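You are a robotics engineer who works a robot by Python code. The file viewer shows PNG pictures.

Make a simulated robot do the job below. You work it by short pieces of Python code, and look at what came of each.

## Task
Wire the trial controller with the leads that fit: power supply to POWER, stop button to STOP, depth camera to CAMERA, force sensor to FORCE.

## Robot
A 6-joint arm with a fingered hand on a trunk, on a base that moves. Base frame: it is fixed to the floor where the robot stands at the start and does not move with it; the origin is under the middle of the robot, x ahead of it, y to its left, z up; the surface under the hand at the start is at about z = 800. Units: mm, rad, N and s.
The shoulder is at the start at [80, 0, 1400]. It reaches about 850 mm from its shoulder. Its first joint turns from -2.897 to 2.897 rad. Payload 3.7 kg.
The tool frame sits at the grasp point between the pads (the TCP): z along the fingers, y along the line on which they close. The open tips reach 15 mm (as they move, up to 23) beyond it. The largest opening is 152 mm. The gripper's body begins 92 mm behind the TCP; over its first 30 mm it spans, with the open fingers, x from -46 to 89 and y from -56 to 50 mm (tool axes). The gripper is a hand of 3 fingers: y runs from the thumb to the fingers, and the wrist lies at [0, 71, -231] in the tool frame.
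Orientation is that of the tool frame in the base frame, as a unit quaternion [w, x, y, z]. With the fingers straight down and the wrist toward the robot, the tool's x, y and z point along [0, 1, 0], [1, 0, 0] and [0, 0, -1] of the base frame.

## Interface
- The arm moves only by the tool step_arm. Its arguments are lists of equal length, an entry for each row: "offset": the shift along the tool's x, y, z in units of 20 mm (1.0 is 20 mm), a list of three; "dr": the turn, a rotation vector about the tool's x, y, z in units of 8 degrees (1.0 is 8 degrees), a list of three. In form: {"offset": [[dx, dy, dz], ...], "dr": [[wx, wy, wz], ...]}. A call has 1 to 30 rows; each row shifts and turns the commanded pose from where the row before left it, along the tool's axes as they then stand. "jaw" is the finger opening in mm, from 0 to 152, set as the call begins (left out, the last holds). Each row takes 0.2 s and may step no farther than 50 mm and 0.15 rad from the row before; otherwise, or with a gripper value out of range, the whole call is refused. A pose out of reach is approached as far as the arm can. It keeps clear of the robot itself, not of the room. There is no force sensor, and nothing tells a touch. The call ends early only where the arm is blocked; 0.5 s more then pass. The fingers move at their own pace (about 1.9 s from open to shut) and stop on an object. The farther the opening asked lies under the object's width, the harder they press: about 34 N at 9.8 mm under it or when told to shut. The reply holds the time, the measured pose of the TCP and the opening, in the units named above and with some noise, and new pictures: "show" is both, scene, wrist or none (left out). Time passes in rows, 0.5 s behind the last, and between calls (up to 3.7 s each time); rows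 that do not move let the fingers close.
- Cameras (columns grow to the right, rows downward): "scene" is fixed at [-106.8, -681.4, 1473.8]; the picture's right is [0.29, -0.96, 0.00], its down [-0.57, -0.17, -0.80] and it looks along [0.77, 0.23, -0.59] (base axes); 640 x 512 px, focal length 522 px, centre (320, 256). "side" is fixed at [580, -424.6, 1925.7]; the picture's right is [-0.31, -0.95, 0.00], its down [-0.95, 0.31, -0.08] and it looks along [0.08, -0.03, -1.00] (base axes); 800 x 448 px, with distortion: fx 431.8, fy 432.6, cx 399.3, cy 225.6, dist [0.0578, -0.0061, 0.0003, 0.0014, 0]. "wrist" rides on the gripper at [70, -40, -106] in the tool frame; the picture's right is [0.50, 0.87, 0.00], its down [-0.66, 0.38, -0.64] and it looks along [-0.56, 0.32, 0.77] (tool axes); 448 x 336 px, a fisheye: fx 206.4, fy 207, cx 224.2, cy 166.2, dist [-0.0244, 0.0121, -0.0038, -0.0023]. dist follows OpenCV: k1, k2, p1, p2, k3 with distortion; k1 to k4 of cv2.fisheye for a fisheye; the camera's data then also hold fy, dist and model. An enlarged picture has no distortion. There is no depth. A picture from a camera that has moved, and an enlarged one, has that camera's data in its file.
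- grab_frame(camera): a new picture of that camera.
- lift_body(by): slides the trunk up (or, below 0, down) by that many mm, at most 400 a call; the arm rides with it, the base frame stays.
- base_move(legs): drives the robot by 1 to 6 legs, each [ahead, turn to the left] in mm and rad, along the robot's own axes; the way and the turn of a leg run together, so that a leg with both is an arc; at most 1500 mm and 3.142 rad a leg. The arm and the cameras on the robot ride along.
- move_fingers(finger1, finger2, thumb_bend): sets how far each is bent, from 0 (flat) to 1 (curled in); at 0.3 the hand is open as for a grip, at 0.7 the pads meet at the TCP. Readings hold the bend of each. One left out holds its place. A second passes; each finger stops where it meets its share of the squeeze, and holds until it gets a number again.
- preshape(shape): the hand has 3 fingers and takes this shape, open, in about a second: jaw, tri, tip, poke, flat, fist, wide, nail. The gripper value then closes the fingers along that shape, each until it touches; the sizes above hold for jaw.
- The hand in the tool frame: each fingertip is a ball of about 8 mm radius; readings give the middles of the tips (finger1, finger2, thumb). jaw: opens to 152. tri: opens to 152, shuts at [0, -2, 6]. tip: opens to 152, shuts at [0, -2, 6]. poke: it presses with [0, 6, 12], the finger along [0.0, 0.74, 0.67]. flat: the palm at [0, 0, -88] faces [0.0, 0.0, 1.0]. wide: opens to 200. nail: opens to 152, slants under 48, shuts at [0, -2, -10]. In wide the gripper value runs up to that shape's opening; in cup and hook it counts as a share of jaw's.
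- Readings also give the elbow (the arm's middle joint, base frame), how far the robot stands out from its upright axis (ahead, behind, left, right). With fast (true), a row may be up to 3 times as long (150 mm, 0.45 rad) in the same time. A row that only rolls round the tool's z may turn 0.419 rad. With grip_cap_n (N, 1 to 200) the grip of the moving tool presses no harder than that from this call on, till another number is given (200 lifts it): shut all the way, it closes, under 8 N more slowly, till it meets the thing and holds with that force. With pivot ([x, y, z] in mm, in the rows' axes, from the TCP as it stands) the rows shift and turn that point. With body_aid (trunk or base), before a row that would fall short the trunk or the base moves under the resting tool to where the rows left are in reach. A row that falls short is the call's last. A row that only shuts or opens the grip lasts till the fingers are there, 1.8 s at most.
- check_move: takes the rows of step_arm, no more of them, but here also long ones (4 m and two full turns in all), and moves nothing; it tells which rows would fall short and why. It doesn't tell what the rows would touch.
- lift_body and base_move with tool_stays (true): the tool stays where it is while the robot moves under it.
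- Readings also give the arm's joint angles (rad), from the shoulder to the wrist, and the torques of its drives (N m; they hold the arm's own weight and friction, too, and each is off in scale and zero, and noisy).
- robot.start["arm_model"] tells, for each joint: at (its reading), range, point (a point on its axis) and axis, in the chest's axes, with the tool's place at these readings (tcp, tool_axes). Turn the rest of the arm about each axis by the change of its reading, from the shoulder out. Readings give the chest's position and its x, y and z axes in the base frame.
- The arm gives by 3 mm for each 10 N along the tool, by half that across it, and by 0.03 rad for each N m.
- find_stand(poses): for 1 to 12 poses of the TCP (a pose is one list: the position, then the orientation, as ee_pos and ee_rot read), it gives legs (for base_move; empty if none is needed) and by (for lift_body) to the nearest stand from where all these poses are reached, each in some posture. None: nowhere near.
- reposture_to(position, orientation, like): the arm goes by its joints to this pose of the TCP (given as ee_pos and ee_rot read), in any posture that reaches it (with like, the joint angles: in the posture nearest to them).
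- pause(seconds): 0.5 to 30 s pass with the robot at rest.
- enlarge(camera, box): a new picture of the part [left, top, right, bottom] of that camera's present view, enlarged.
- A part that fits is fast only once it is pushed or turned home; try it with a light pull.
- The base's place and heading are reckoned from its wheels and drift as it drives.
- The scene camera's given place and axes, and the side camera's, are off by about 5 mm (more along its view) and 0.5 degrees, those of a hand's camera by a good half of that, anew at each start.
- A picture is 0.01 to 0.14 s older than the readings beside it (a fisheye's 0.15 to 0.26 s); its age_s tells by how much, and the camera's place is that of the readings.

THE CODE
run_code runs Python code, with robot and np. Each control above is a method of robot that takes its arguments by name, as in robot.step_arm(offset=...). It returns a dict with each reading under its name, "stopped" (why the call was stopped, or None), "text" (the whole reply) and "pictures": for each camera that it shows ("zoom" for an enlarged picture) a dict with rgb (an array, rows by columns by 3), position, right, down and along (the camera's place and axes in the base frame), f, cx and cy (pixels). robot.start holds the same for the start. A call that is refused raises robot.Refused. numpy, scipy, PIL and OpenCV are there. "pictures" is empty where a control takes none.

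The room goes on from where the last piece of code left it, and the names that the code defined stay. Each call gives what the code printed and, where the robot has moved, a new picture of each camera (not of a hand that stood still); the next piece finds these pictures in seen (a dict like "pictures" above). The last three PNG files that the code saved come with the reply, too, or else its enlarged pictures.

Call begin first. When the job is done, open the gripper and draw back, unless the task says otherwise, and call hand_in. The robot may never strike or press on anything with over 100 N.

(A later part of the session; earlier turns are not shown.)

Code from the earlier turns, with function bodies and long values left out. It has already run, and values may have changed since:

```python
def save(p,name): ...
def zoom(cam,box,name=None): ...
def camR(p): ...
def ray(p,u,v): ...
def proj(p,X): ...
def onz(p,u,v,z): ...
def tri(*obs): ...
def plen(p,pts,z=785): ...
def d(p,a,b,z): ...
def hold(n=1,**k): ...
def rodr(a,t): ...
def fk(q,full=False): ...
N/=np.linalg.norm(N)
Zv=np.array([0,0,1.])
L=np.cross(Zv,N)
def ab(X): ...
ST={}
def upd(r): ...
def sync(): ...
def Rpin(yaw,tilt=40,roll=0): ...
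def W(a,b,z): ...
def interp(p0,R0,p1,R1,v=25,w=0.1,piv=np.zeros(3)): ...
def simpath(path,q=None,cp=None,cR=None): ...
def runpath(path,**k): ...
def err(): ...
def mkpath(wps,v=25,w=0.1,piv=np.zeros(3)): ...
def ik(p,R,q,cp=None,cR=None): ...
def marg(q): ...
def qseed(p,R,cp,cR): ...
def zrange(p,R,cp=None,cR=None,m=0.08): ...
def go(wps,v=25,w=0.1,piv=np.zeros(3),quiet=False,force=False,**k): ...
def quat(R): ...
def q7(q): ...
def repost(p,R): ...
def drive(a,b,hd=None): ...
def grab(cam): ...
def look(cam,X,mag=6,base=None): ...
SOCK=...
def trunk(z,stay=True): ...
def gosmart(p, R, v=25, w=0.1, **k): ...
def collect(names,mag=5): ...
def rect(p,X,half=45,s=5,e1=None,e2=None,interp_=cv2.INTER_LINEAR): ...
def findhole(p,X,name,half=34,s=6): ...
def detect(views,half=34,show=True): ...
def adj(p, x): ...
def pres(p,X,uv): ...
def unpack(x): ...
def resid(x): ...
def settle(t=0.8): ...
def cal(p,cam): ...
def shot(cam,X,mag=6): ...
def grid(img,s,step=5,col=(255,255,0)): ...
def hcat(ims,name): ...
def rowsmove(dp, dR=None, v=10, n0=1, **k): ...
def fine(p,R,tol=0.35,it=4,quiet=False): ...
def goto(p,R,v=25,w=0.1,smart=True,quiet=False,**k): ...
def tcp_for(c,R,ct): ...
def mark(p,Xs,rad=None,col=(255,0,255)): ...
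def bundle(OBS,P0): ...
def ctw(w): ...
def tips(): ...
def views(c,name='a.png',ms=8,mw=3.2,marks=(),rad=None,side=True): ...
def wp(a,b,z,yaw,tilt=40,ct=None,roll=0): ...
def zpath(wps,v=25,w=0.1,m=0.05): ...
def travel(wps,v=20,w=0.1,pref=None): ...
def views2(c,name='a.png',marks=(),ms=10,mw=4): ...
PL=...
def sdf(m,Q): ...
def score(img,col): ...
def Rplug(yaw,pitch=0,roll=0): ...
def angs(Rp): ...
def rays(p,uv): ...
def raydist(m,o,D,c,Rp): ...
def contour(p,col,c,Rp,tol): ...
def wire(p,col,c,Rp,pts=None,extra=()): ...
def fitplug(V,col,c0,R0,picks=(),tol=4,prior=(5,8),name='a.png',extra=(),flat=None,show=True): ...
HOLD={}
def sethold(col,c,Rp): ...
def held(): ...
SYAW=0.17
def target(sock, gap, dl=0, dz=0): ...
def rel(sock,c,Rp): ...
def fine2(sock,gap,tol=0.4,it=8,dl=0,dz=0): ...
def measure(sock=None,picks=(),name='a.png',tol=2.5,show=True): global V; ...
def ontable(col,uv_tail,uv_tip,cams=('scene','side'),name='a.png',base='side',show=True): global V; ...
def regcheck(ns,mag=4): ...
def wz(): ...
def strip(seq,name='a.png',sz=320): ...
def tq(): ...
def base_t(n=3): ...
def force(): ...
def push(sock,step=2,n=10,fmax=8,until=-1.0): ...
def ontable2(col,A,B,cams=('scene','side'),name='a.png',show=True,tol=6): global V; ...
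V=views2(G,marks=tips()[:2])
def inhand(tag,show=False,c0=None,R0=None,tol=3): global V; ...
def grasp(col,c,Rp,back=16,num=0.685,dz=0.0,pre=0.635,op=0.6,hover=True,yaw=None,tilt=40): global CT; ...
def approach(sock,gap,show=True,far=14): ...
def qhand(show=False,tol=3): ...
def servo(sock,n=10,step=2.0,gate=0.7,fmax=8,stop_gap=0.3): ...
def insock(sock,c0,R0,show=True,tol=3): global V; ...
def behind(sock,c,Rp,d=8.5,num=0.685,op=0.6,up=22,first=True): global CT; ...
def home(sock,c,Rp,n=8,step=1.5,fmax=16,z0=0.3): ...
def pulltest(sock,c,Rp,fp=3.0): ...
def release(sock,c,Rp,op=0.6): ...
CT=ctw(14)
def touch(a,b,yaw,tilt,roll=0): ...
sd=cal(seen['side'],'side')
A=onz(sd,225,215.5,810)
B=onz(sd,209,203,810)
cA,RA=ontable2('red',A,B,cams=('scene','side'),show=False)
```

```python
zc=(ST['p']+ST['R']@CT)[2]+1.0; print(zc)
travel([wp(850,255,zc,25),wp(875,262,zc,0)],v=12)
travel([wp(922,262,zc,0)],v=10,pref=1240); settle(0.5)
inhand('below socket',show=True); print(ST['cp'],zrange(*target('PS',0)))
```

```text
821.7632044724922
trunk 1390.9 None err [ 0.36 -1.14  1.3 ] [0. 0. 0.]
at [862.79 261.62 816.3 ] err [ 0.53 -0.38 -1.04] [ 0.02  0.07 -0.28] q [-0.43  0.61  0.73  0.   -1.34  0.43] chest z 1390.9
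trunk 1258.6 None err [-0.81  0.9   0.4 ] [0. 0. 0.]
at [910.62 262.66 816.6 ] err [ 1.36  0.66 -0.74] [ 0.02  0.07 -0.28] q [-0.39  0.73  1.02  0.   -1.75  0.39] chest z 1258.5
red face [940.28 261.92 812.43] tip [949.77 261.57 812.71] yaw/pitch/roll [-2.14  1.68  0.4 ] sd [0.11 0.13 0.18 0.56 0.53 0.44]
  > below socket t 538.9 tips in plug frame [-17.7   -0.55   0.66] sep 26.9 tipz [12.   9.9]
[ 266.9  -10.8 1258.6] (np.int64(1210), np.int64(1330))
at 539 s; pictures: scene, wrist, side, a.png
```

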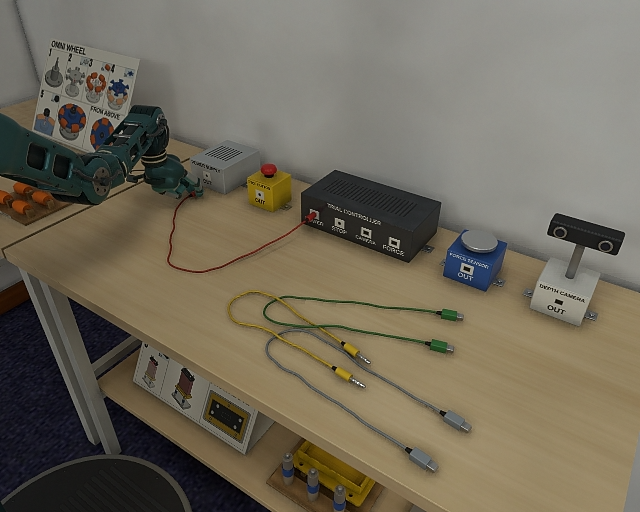

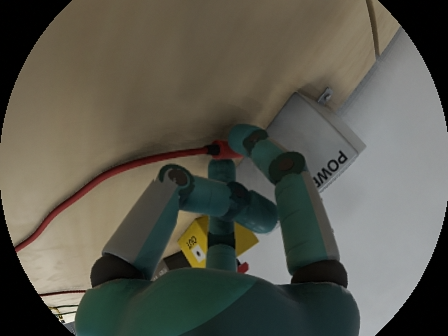

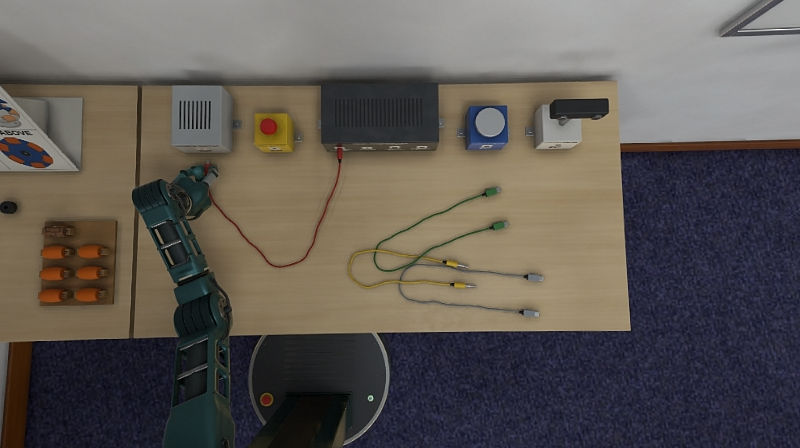

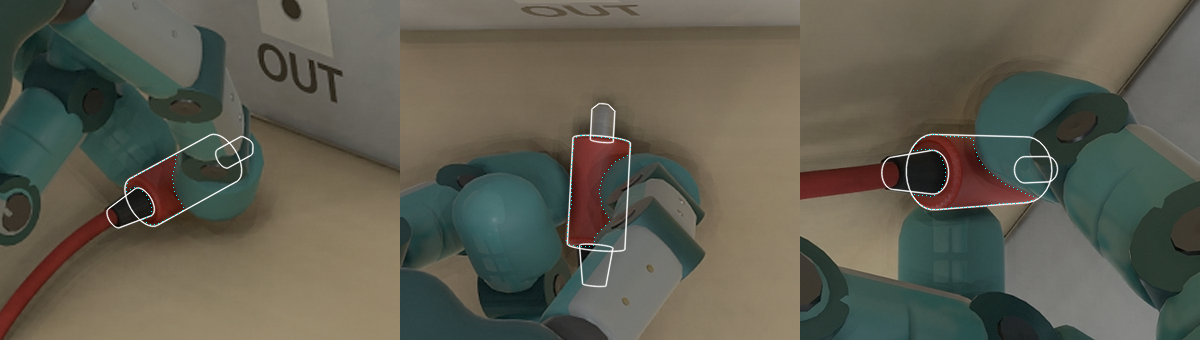

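```python
def servo(sock,n=10,step=2.0,gate=0.7,fmax=8,stop_gap=0.3,cap_in=None):
    c,Rp,k=qhand(); Rs=Rplug(SYAW); kw={}
    for i in range(n):
        f,t,an=rel(sock,c,Rp)
        if t[0]<1.0:
            e=-t[1:]; adv=step if np.abs(e).max()<gate else np.clip(-2-t[0],0,4); d=np.r_[adv,0.8*e]
            if np.abs(e).max()<gate and t[0]<-3.5: d[0]=min(4,-1.5-t[0])
        else:
            hp=(f-Rs.T@Rp[:,0]*16)[1:]; d=np.r_[step,np.clip(-0.4*hp,-0.6,0.6)]
            if cap_in: kw=dict(grip_cap_n=cap_in)
        rowsmove(Rs@d,n0=2,**kw); c,Rp,k=qhand(); f,t,an=rel(sock,c,Rp); F=force(); ft=np.array(ST['r']['fingertips'][:2])
        q=Rp.T@(ST['p']+ST['R']@ft.mean(0)-c)
        print(i,'face',f.round(1),'tip',t.round(1),'ang',(an[:2] if PL[HOLD['col']]['kind']=='cyl' else an).round(1),'F',F.round(1),'grip',q.round(1),'n',k)
        if k<40: print('LOST'); break
        if q[2]>6: print('SLIPPED'); break
        if F[0]>fmax or f[0]>-stop_gap: break
    hcat([wire(V[k],HOLD['col'],c,Rp,None,[SOCK[sock]]) for k in V],'a.png'); return c,Rp
sync(); p1,R1=target('PS',24); go([(p1-W(6,0,12),R1),target('PS',16)],v=8,quiet=True); base_t(2)
c,Rp=inhand('up'); print(*rel('PS',c,Rp))
cS,RS=servo('PS',n=12,fmax=5,stop_gap=5.0,cap_in=14)
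```

```text
red face [954.96 262.51 842.98] tip [964.46 262.5  843.16] yaw/pitch/roll [-0.09  1.12 -0.08] sd [0.11 0.14 0.2  0.57 0.55 0.47]
  > up t 541.6 tips in plug frame [-17.25  -0.68   1.35] sep 26.9 tipz [12.   9.9]
[-16.27   0.18  -0.54] [-6.78  0.14 -0.36] [-0.26  1.12 -0.08]
0 face [-12.7  -0.2  -0.3] tip [-3.2 -0.2 -0.2] ang [-0.1  0.6] F [-0.5 -0.1  0.9] grip [-17.3  -2.6   1.8] n 421
1 face [-11.2  -0.9   1. ] tip [-1.7 -0.9  1.3] ang [0.2 2. ] F [-0.3 -0.1  0.7] grip [-18.7  -1.6   0.7] n 419
2 face [-11.6   0.5  -0.4] tip [-2.1  0.6 -0.3] ang [0.3 0.6] F [0.  0.2 0. ] grip [-17.4  -1.3   1.7] n 419
3 face [-10.2  -0.3   0.4] tip [-0.7 -0.3  0.4] ang [0.1 0.4] F [-0.4  0.2  0.3] grip [-17.5  -1.4   0.9] n 421
4 face [-8.2  0.4 -1.2] tip [ 1.3  0.4 -1.3] ang [-0.  -0.7] F [ 0.1 -0.2  0.5] grip [-17.    0.1   1.3] n 418
5 face [-7.8 -0.1  0.6] tip [ 1.7 -0.2  0.6] ang [-0.4  0.1] F [ 0.6 -0.2  2.1] grip [-15.1   1.4  -0.2] n 420
6 face [-5.  -0.7  0.7] tip [ 4.5 -0.8  0.7] ang [-0.4  0.2] F [-0.2 -0.5  0.1] grip [-18.9   1.9  -0.4] n 0
LOST
at 547 s; pictures: scene, wrist, side, a.png
```

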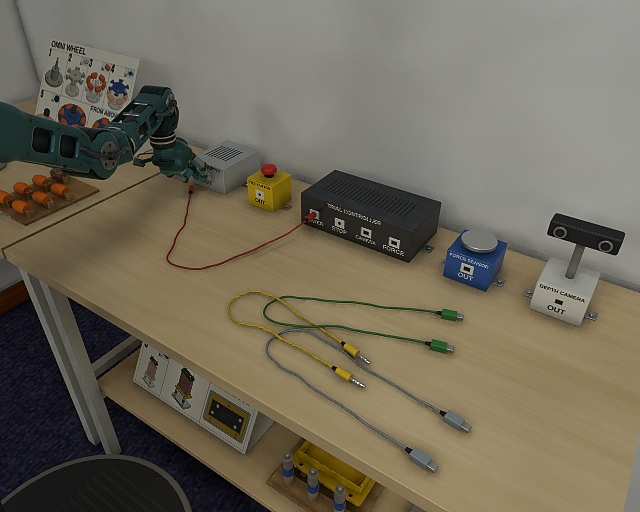

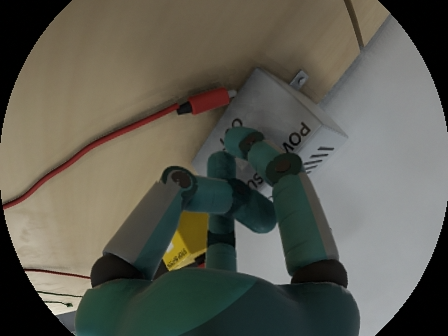

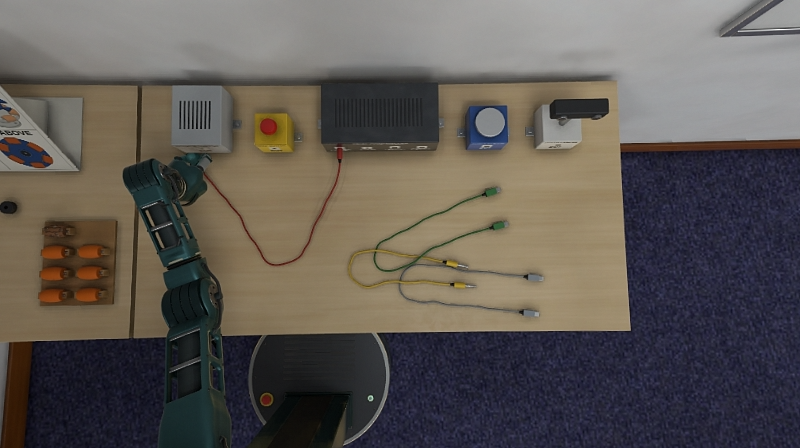

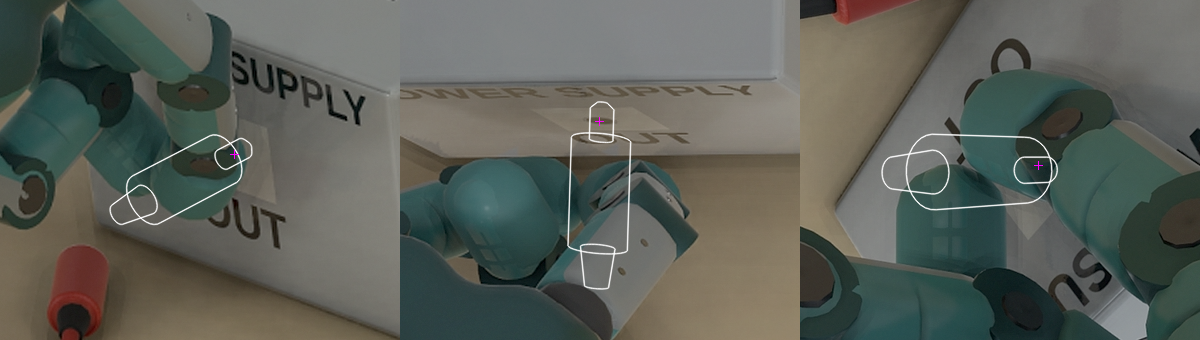

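```python
sync(); rowsmove(W(-40,0,15),v=12); settle(0.5)
ws=cal(seen['wrist'],'wrist'); A=onz(ws,179,111,809.9);B=onz(ws,237,93,809.9); print(ab(A),ab(B))
cA,RA=ontable2('red',A,B,cams=('scene','side','wrist'),show=False)
upd(hold(1,grip_cap_n=8))
grasp('red',cA,RA,num=0.71,dz=1.8,op=0.61)
rowsmove(W(-3,0,5),v=3,n0=1); inhand('lifted',show=True);
```

```text
[919.16 269.58 809.9 ] [962.14 294.93 809.9 ]
red face [945.1  297.78 810.27] tip [952.3  303.98 810.41] yaw/pitch/roll [40.75  0.84 -0.05] sd [0.12 0.1  0.13 0.49 0.45 0.33]
trunk 1288.1 None err [ 0.   0.  -0.2] [0.04 0.06 0.09]
at [922.64 278.97 841.3 ] err [-0.69 -0.04  0.72] [ 0.21 -0.07 -0.15] q [-0.28  0.81  0.83  0.   -1.64 -0.43] chest z 1288.2
at [923.89 279.68 815.7 ] err [ 0.55  0.67 -1.48] [ 0.21 -0.07 -0.15] q [-0.29  0.84  0.69  0.   -1.52 -0.43] chest z 1288.2
fine 2 [-0.35 -0.46 -1.08] [ 0.19 -0.11 -0.06] q [-0.28  0.83  0.69  0.   -1.52 -0.43]
before pinch [-0.28 -0.36 -0.93] [ 0.11  0.55 -0.97] [[19.8, 11.1, 6.7], [-19.7, 10.9, 6.5]]
pinched [-0.3  -0.45 -0.62] [[12.8, 7.5, 7.6], [-13.0, 7.6, 8.1]] [0.66, 0.66, 1.0]
red face [945.2  298.08 810.39] tip [952.38 304.31 810.47] yaw/pitch/roll [40.91  0.51 -0.06] sd [0.17 0.23 0.23 0.58 0.64 0.67]
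  > on table t 565.1 tips in plug frame [-18.82   0.45   1.36] sep 25.8 tipz [7.6 8.1]
red face [942.71 297.83 814.35] tip [949.77 304.18 814.63] yaw/pitch/roll [41.99  1.7   0.05] sd [0.16 0.23 0.23 0.62 0.81 0.94]
  > lifted t 566.0 tips in plug frame [-18.56   0.01   0.76] sep 25.8 tipz [7.6 8.1]
at 566 s; pictures: scene, wrist, side, a.png
```

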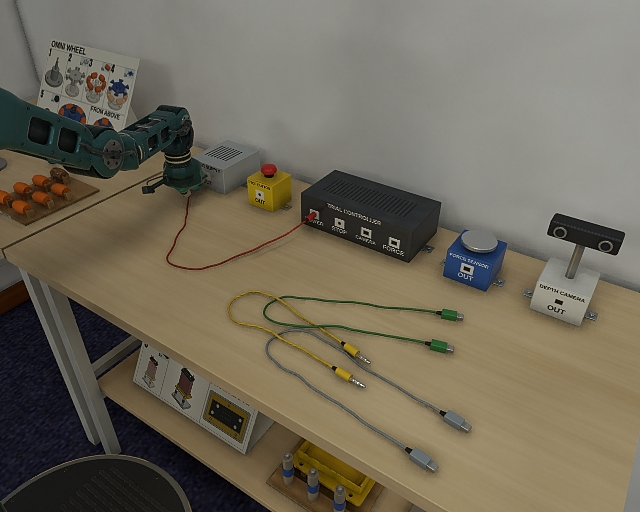

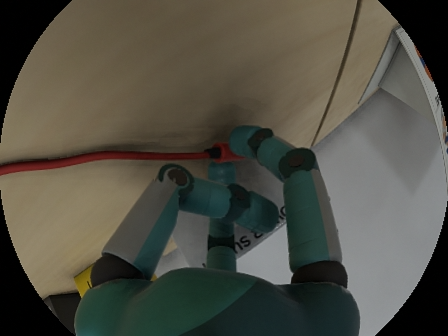

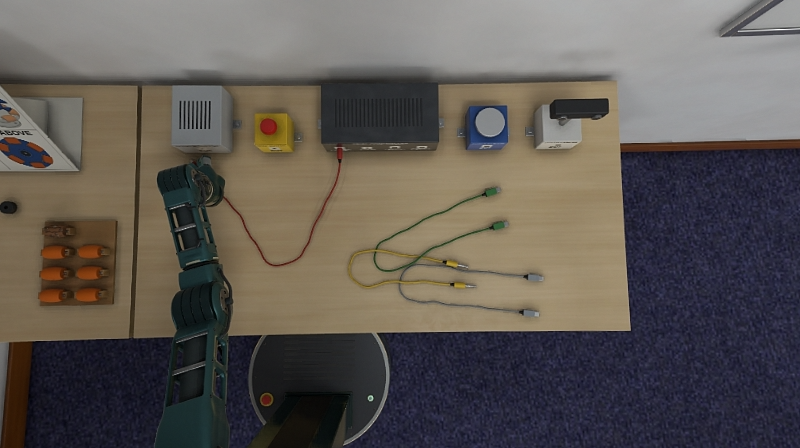

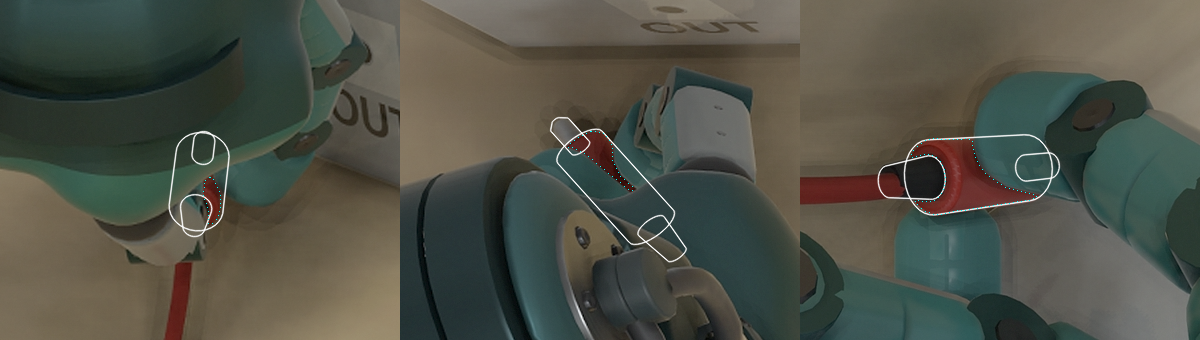

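```python
travel([wp(900,250,826,30),wp(860,120,828,15),wp(815,20,828,5)],v=14); settle(0.5)
inhand('near leg')
sd=shot('side',W(780,0,805),3); save(sd,'a.png')
```

```text
trunk 1317.5 None err [0.  0.  0.2] [-0.03 -0.1  -0.03]
at [804.46  18.   826.1 ] err [ 2.15 -0.89  2.52] [-0.2   0.28 -0.03] q [ 0.15  0.25  1.65 -0.   -1.91 -0.24] chest z 1317.5
red face [832.45  21.18 822.88] tip [841.92  21.59 823.48] yaw/pitch/roll [ 2.47  3.6  -0.24] sd [0.1  0.12 0.19 0.57 0.57 0.42]
  > near leg t 572.4 tips in plug frame [-17.66  -1.53   2.67] sep 26.2 tipz [7.6 7.6]
at 572 s; pictures: scene, wrist, side, a.png
```

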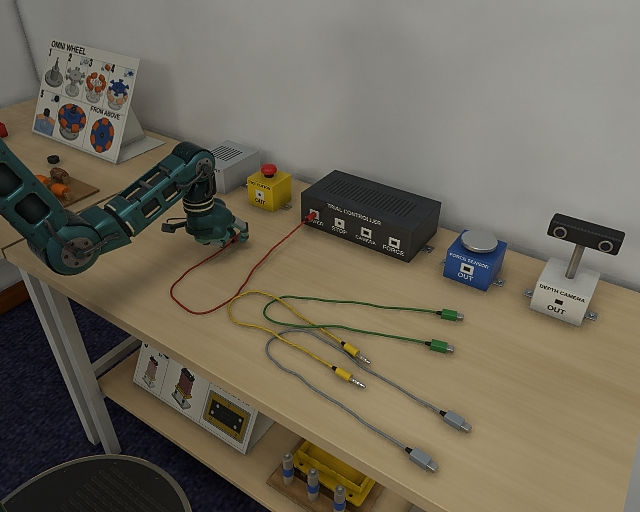

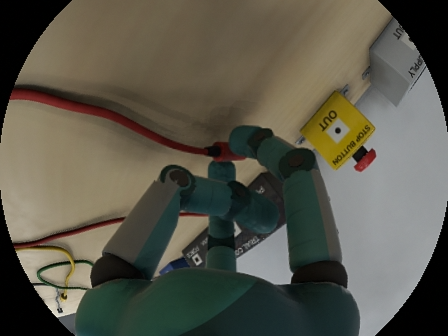

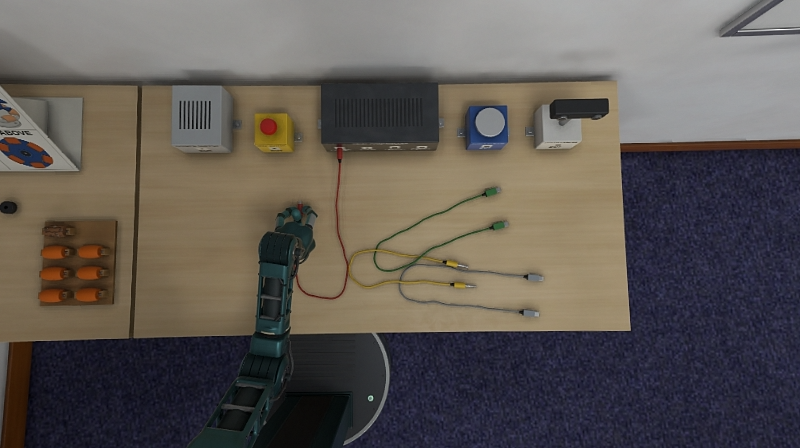

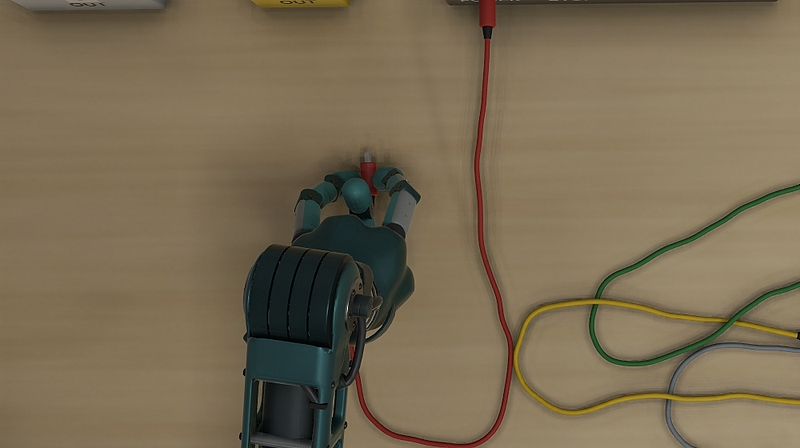

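```python
travel([wp(800,-40,830,-12),wp(795,-76,829,-20)],v=12,pref=1350); settle(0.5)
c,Rp=inhand('over leg')
pc=c-Rp[:,0]*16; X=pc.copy();X[2]=805
ims=[grid(rect(shot(cam,X,m),X,45,5,e1=-L,e2=-N)[0],5) for cam,m in [('side',8),('scene',8),('wrist',2.5)]]; hcat(ims,'a.png'); print(ab(X))
```

```text
trunk 1350.1 None err [-0.68  1.15 -1.4 ] [-0.01 -0.08 -0.18]
at [783.78 -73.05 825.6 ] err [ 0.75 -1.41  1.02] [-0.02 -0.37  0.04] q [ 0.29  0.22  1.57  0.   -1.78  0.05] chest z 1350.1
red face [810.2  -82.02 822.95] tip [818.97 -85.62 823.62] yaw/pitch/roll [-22.28   4.03   0.14] sd [2.26 1.19 1.87 2.39 3.13 4.17]
  > over leg t 576.6 tips in plug frame [-17.76  -1.35   2.48] sep 26.2 tipz [7.6 7.6]
[795.43 -75.97 805.  ]
at 577 s; pictures: scene, wrist, side, a.png
```

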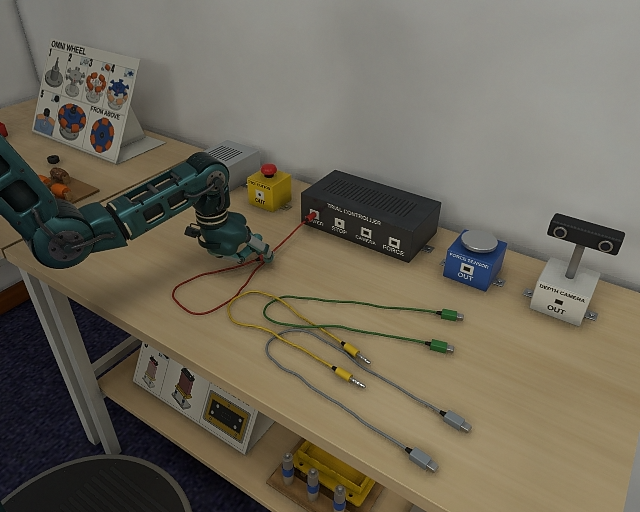

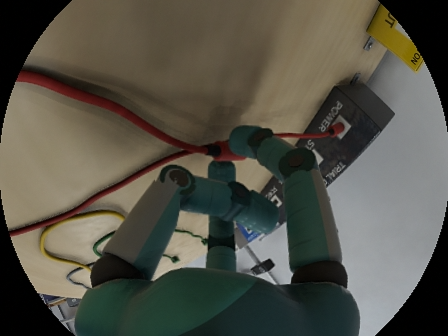

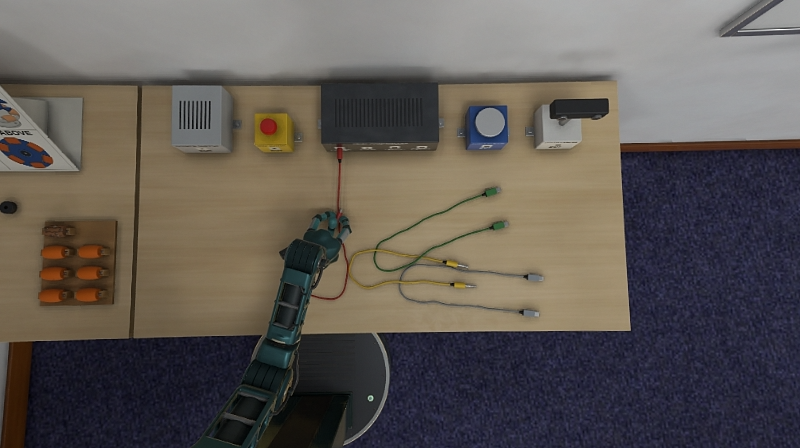

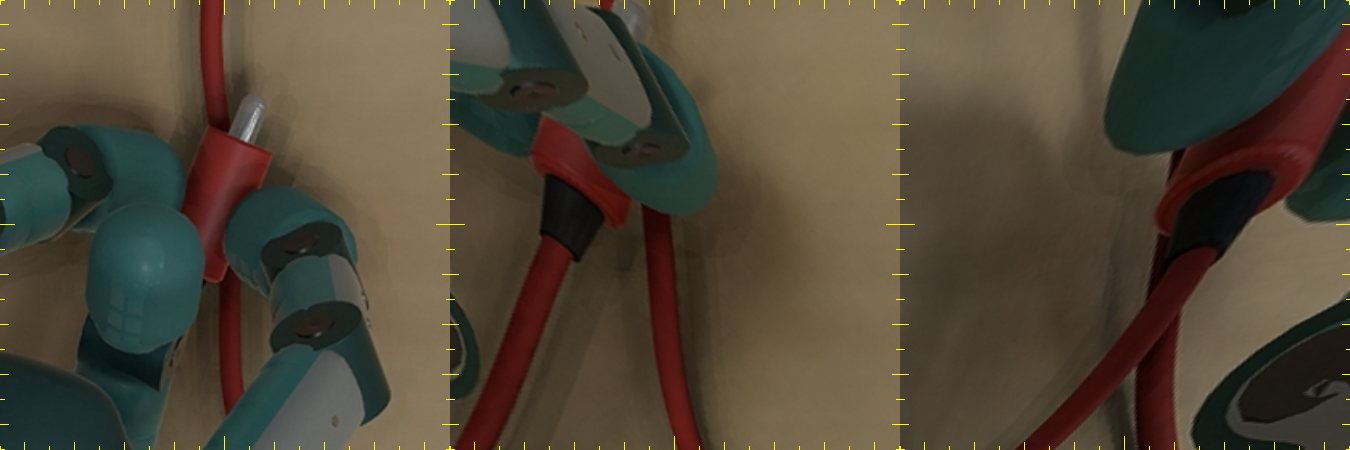

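```python
base_t(2); seq=[wz()]
rowsmove(W(0,0,-5),v=3,n0=2)
for i in range(12):
    rowsmove(W(0,0,-1.5),n0=2); F=force(); z=(ST['p']+ST['R']@CT)[2]; print(round(z,1),F.round(1),ST['r']['fingertips'][:2])
    if F[2]<-7: break
seq.append(wz()); settle(1.0); seq.append(wz())
rowsmove(W(0,0,8),v=3,n0=0); rowsmove(W(0,0,12),v=6,n0=0); sync(); go([wp(830,-10,836,-5)],v=12,quiet=True); settle(0.5); seq.append(wz())
inhand('after press',tol=5); strip(seq)
```

```text
823.5 [-0.6 -0.2  0.7] [[12.8, 7.5, 7.6], [-13.4, 6.6, 7.6]]
822.2 [-0.3  0.  -0.2] [[12.8, 7.5, 7.6], [-13.4, 6.6, 7.6]]
820.3 [ 0.4 -0.5 -0.9] [[12.8, 7.5, 7.6], [-13.4, 6.6, 7.6]]
821.0 [ 1.2 -0.2 -2.2] [[12.8, 7.5, 7.6], [-13.4, 6.6, 7.6]]
818.0 [-0.6  0.5  0.1] [[12.8, 7.5, 7.6], [-13.4, 6.6, 7.6]]
817.6 [ 0.7  1.1 -1.6] [[12.8, 7.5, 7.6], [-13.4, 6.6, 7.6]]
816.3 [ 1.4  0.9 -3.4] [[12.8, 7.5, 7.6], [-13.4, 6.6, 7.6]]
816.0 [ 1.2  0.5 -7.6] [[12.8, 7.5, 7.6], [-13.4, 6.6, 7.6]]
red face [845.68 -12.35 828.45] tip [855.04 -13.77 829.16] yaw/pitch/roll [-8.59  4.31  0.3 ] sd [0.1  0.12 0.18 0.56 0.54 0.39]
  > after press t 589.1 tips in plug frame [-17.89  -1.11   3.03] sep 26.2 tipz [7.6 7.6]
at 589 s; pictures: scene, wrist, side, a.png
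```

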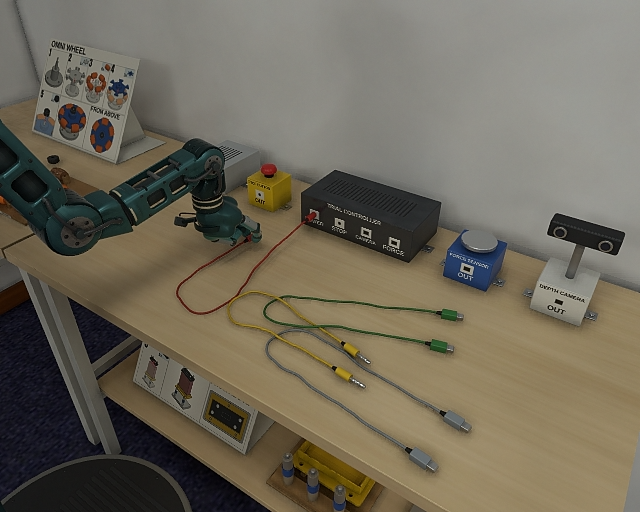

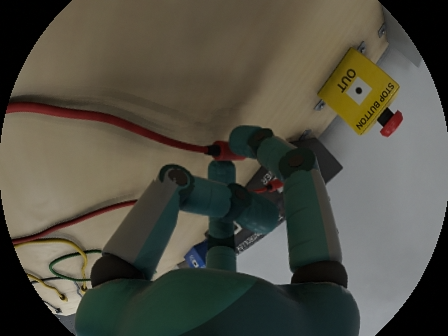

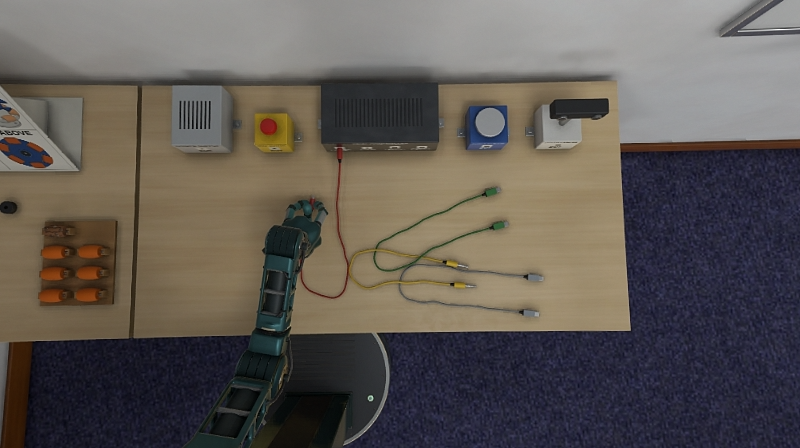

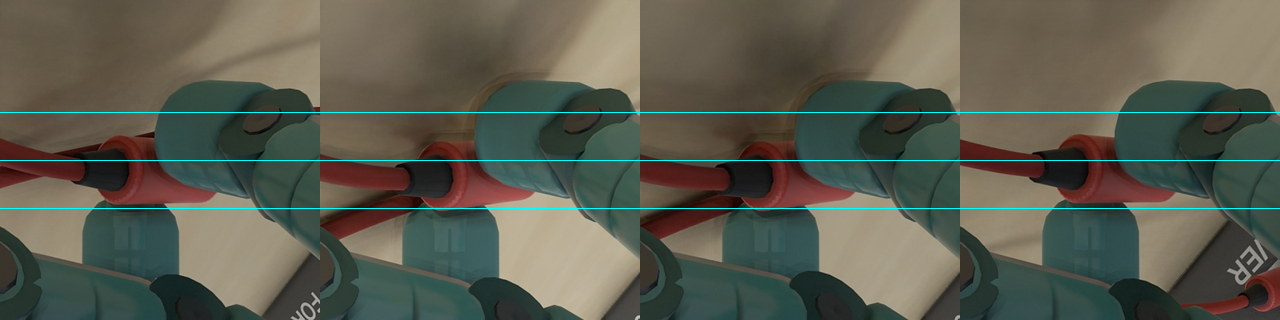

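```python
ims=[]
for n in ['PS','STOP']:
    X=SOCK[n]+W(0,0,20); ims.append(grid(rect(shot('scene',X,6),X,(65,65),4)[0],4))
hcat(ims,'a.png')
```

```text
at 589 s; pictures: a.png
```

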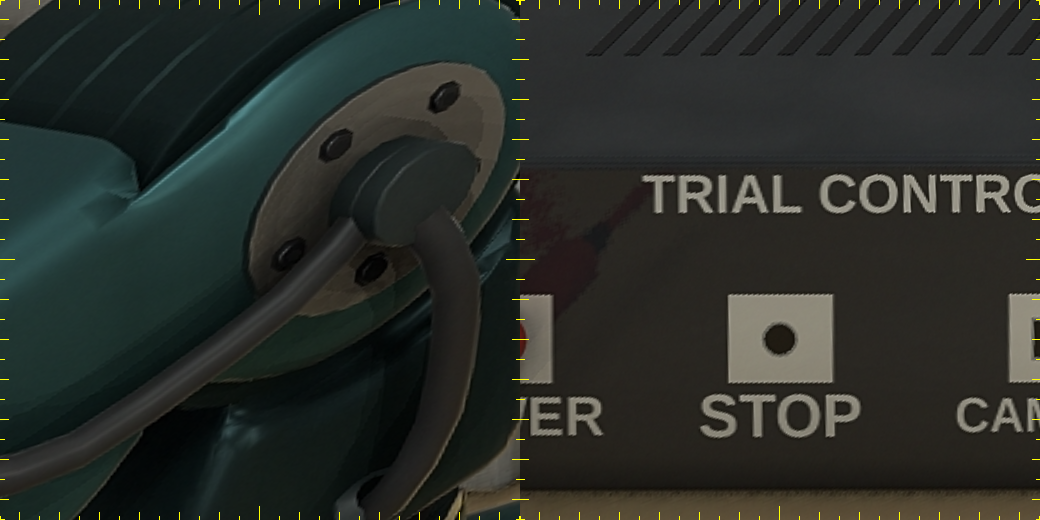

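```python
UE=(Zv-N)/np.sqrt(2)
def edgepose(b,d,yaw=-90):
    m=PL[HOLD['col']]; R=Rpin(yaw+SYAW,40,45 if yaw<0 else -45); q=HOLD['c']-HOLD['R'][:,0]*16
    E=W(972.45-(b+110)*0.0029,b,887.5); return E+UE*(m['h']/2+d)-R@q,R
print(zrange(*edgepose(-110,0)),zrange(*edgepose(-110,40)))
travel([wp(850,-30,880,-40),wp(880,-80,915,-80,40,ct=CT,roll=20)],v=14)
travel([edgepose(-110,35),edgepose(-110,8)],v=10); settle(0.6)
c,Rp=inhand('at edge',show=True,tol=4); X=c-Rp[:,0]*16; print(ab(X),'along u',(X-W(972.45,ab(X)[1],887.5))@UE,'across',(X-W(972.45,ab(X)[1],887.5))@((Zv+N)/np.sqrt(2)))
```

```text
(np.int64(1180), np.int64(1430)) (np.int64(1190), np.int64(1470))
at [878.08 -66.99 911.  ] err [-1.2   0.2   0.16] [-0.06  0.22  0.15] q [ 0.12  0.5   1.4   0.1  -1.57  1.28] chest z 1351.2
at [958.36 -97.71 902.2 ] err [-0.09 -0.16  1.7 ] [ 0.02 -0.05  0.33] q [ 0.15  0.54  1.1   0.15 -0.87  1.35] chest z 1351.2
red face [ 960.27 -126.33  899.48] tip [ 959.41 -135.79  899.54] yaw/pitch/roll [-95.21   0.33  44.99] sd [3.   3.   3.   5.53 2.39 6.  ]
  > at edge t 595.7 tips in plug frame [-19.1   -0.73   2.54] sep 21.3 tipz [7.2 7.4]
[ 961.73 -110.4   899.39] along u 15.993669585336658 across 0.8266407787107314
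at 596 s; pictures: scene, wrist, side, a.png
```

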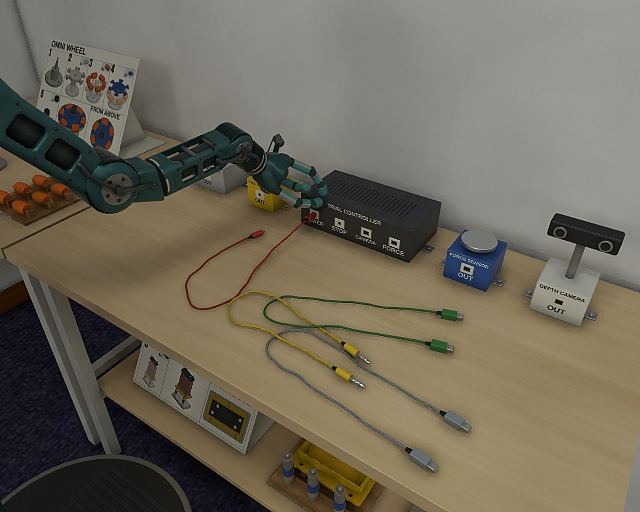

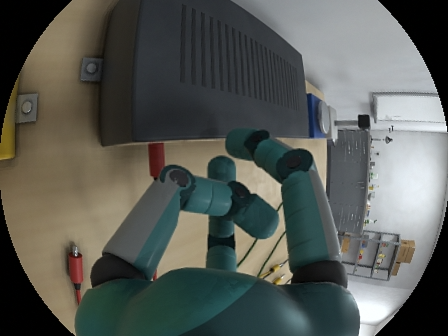

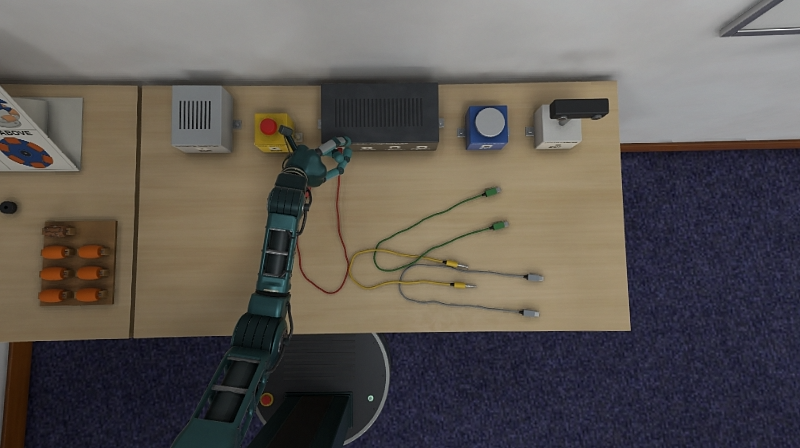

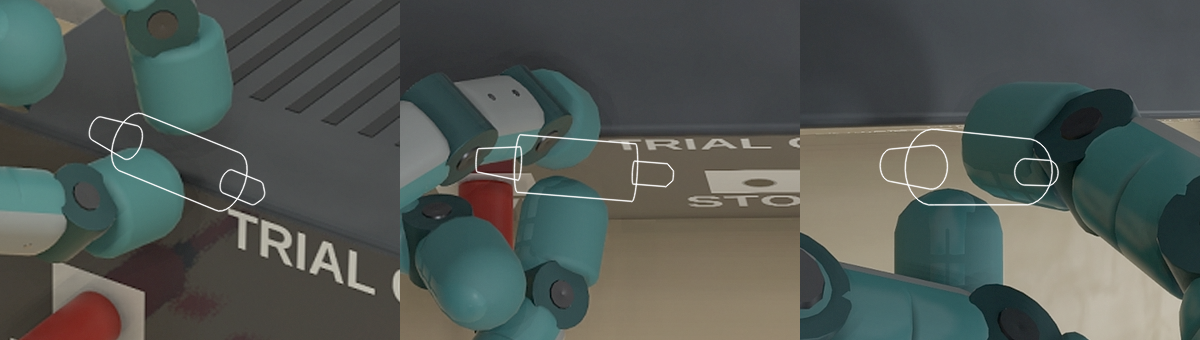

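```python
sync(); go([edgepose(-110,45)],v=12,quiet=True); travel([wp(880,-80,930,-60,40,roll=10),wp(800,40,900,-20)],v=25); settle(0.5)
sc=cal(seen['scene'],'scene'); A=onz(sc,248,237.5,810);B=onz(sc,266,231,810); print(ab(A),ab(B))
cA,RA=ontable2('red',A,B,cams=('scene','side','wrist'),show=False)
upd(hold(1,grip_cap_n=10))
grasp('red',cA,RA,num=0.71,dz=1.2,op=0.61)
zc=(ST['p']+ST['R']@CT)[2]+2.0; print(zc)
travel([wp(850,40,zc,10),wp(855,150,zc,40),wp(880,235,zc,25),wp(895,262,zc,0)],v=14)
travel([wp(925,262,zc,0)],v=10,pref=1255); settle(0.5)
inhand('below socket',show=True);
```

```text
trunk 1398.5 None err [ 0.35 -0.1   0.  ] [0. 0. 0.]
at [788.83  47.02 898.1 ] err [0.8  2.67 2.52] [0.32 0.16 0.09] q [-0.03  0.2   1.69  0.01 -1.89  0.37] chest z 1398.5
[844.91  14.39 810.  ] [890.29  -2.   810.  ]
red face [880.07   1.62 810.33] tip [889.18  -1.08 810.36] yaw/pitch/roll [-16.54   0.18  -0.  ] sd [0.09 0.09 0.12 0.47 0.43 0.36]
trunk 1408.4 None err [-0.87 -0.91 -0.2 ] [0. 0. 0.]
at [853.42   8.9  842.9 ] err [ 0.9  -0.9   2.32] [-0.   -0.13  0.05] q [ 0.07  0.4   1.13  0.   -1.53  0.21] chest z 1408.2
at [850.42  11.41 815.  ] err [-2.1   1.61 -1.58] [-0.   -0.13  0.05] q [ 0.07  0.42  0.99  0.   -1.41  0.22] chest z 1408.2
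fine 2 [0.   0.28 0.62] [-0.   -0.13  0.05] q [ 0.07  0.43  0.98  0.   -1.41  0.21]
before pinch [ 0.18 -0.28 -0.45] [-1.48  0.37  2.91] [[17.8, 10.6, 6.0], [-18.9, 11.0, 5.5]]
pinched [-1.14 -0.16 -0.4 ] [[13.2, 8.4, 8.6], [-13.3, 8.9, 8.1]] [0.66, 0.66, 1.0]
red face [880.33   2.28 809.59] tip [889.39  -0.55 809.59] yaw/pitch/roll [-17.35   0.    -0.  ] sd [0.11 0.12 0.2  0.56 0.56 0.45]
  > on table t 616.8 tips in plug frame [-17.75  -1.21   0.8 ] sep 26.5 tipz [8.6 8.1]
817.652419849018
trunk 1364.1 None err [-0.32  0.    0.1 ] [0. 0. 0.]
at [882.28 262.36 811.8 ] err [ 0.02  0.36 -1.43] [-0.17 -0.11 -0.17] q [-0.41  0.68  0.7  -0.   -1.37  0.41] chest z 1364.1
trunk 1254.2 None err [0.23 0.6  0.4 ] [0.01 0.08 0.17]
at [912.13 261.88 815.9 ] err [-0.13 -0.12  2.67] [0.36 0.31 0.12] q [-0.38  0.73  1.02  0.01 -1.76  0.38] chest z 1254.1
red face [941.3  262.64 813.44] tip [950.79 263.12 813.59] yaw/pitch/roll [2.92 0.88 0.3 ] sd [0.11 0.13 0.18 0.57 0.55 0.46]
  > below socket t 627.3 tips in plug frame [-18.51  -0.2    1.45] sep 25.3 tipz [8.2 8.2]
at 627 s; pictures: scene, wrist, side, a.png
```

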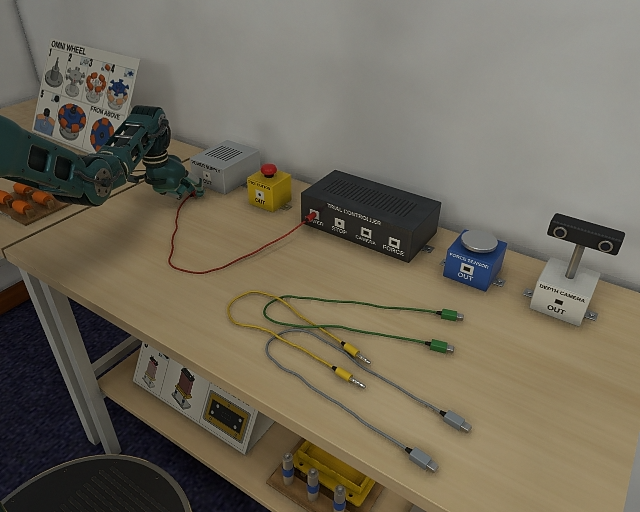

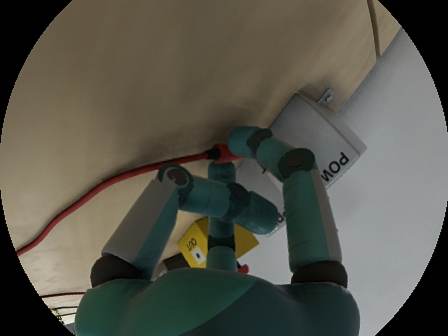

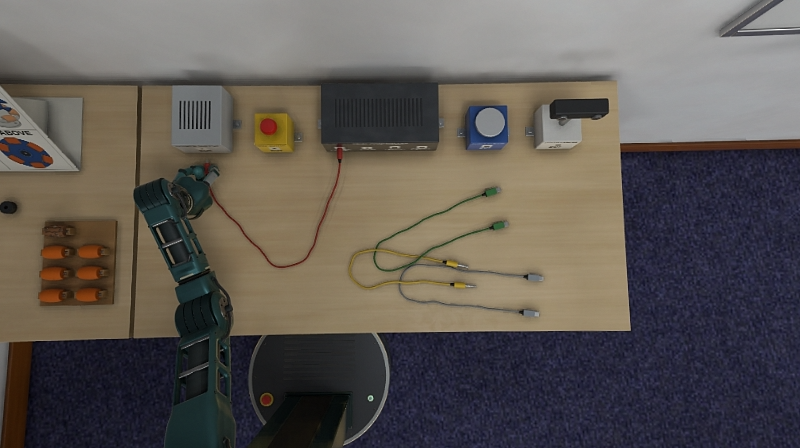

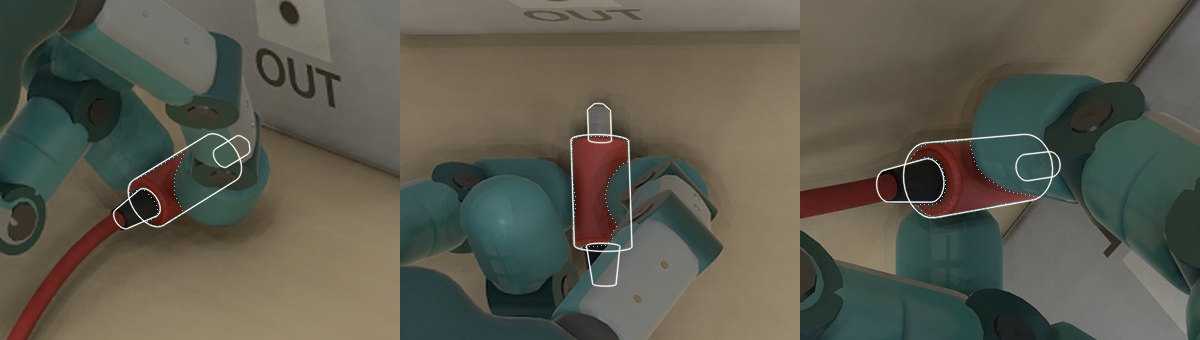

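```python
def report(sock,tag=''):
    c,Rp,k=qhand(); f,t,an=rel(sock,c,Rp); ft=np.array(ST['r']['fingertips'][:2]); q=Rp.T@(ST['p']+ST['R']@ft.mean(0)-c); F=force()
    print(tag,'face',f.round(1),'tip',t.round(1),'ang',an.round(1),'F',F.round(1),'grip',q.round(1),'sep',round(ft[0,0]-ft[1,0],1),'n',k); return c,Rp,k,f,t,an,q,F
def lineup(sock,out=2.5,gate=0.6,n=5):
    Rs=Rplug(SYAW)
    for i in range(n+1):
        c,Rp,k,f,t,an,q,F=report(sock,f'line{i}')
        if k<40: raise RuntimeError('lost')
        if (np.abs(t[1:]).max()<gate and t[0]>-out-1.5) or i==n: break
        rowsmove(Rs@np.r_[-out-t[0],-0.8*t[1:]],n0=1)
    return t
def showfit(sock,c,Rp): hcat([wire(V[k],HOLD['col'],c,Rp,None,[SOCK[sock]]) for k in V],'a.png')
sync(); p1,R1=target('PS',24); go([(p1-W(6,0,12),R1),target('PS',14)],v=10,quiet=True); base_t(1)
t=lineup('PS')
if np.abs(t[1:]).max()<1.0:
    rowsmove(Rplug(SYAW)[:,0]*(-t[0]+7.0)+W(0,0,-0.3),v=2.5,n0=1)
c,Rp,k,f,t,an,q,F=report('PS','in'); showfit('PS',c,Rp)
```

```text
line0 face [-14.4   1.2  -3.2] tip [-4.9  1.2 -3.1] ang [ 0.   0.1 -0.3] F [0. 0. 0.] grip [-18.9  -0.6   1.1] sep 25.3 n 424
line1 face [-12.   -0.5  -0.2] tip [-2.5 -0.5 -0.1] ang [ 0.3  0.5 -0.3] F [-0.4 -0.5  1.1] grip [-18.2  -1.    1.3] sep 25.3 n 424
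in face [-7.5 -1.4 -5. ] tip [ 1.1  0.4 -1.3] ang [12.1 22.6 -2.8] F [-0.3 -0.2 -0. ] grip [-13.3   4.   12.2] sep 18.8 n 327
at 631 s; pictures: scene, wrist, side, a.png
```

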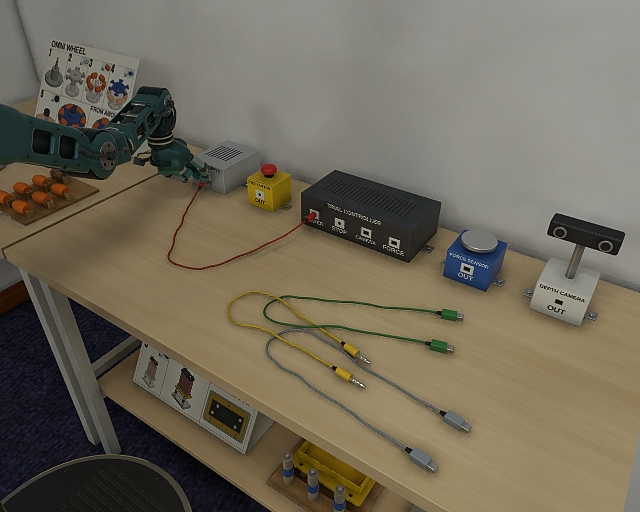

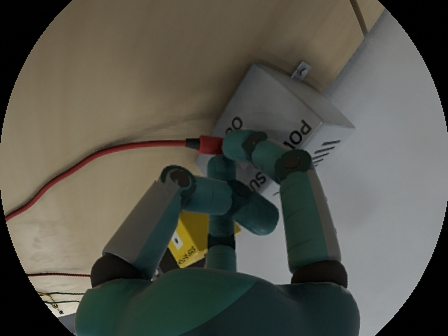

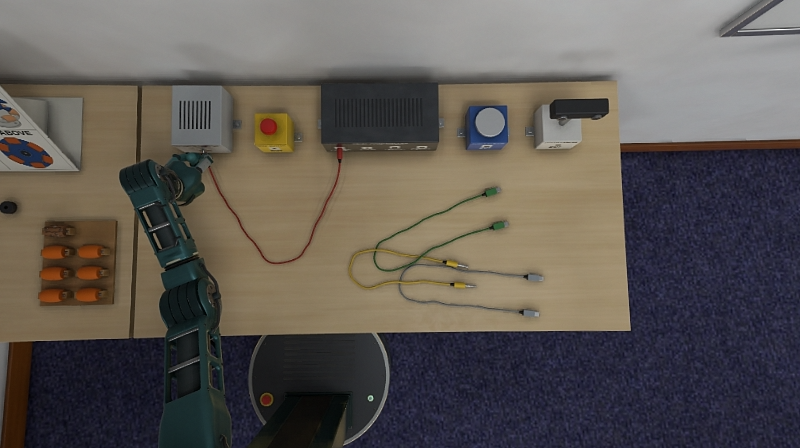

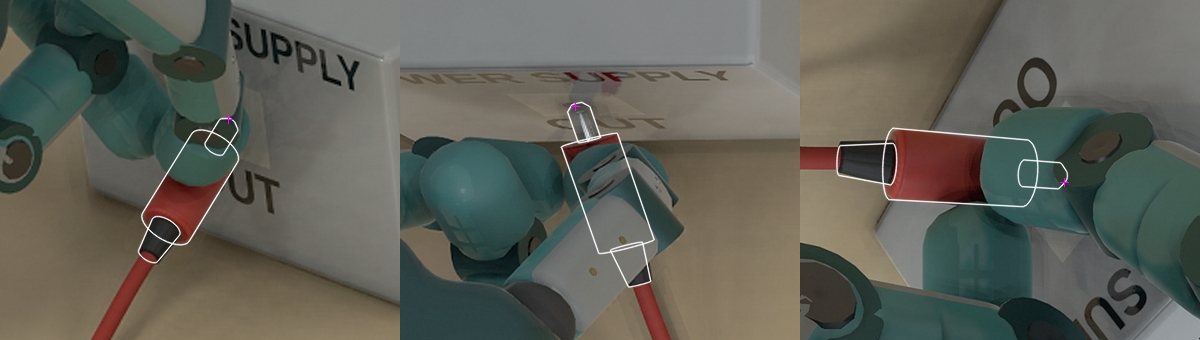

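```python
cS,RS=c,Rp
rowsmove(W(-1,0,5),v=2.5,n0=0); upd(robot.move_fingers(finger1=0.59,finger2=0.59)); cS,RS=insock('PS',cS,RS,tol=4)
```

```text
in PS [-8.01 -2.57 -4.4 ] [ 0.34 -0.05 -0.65] [16.79 23.26 -4.59] n [133, 67, 196]
at 634 s; pictures: scene, wrist, side, a.png
```

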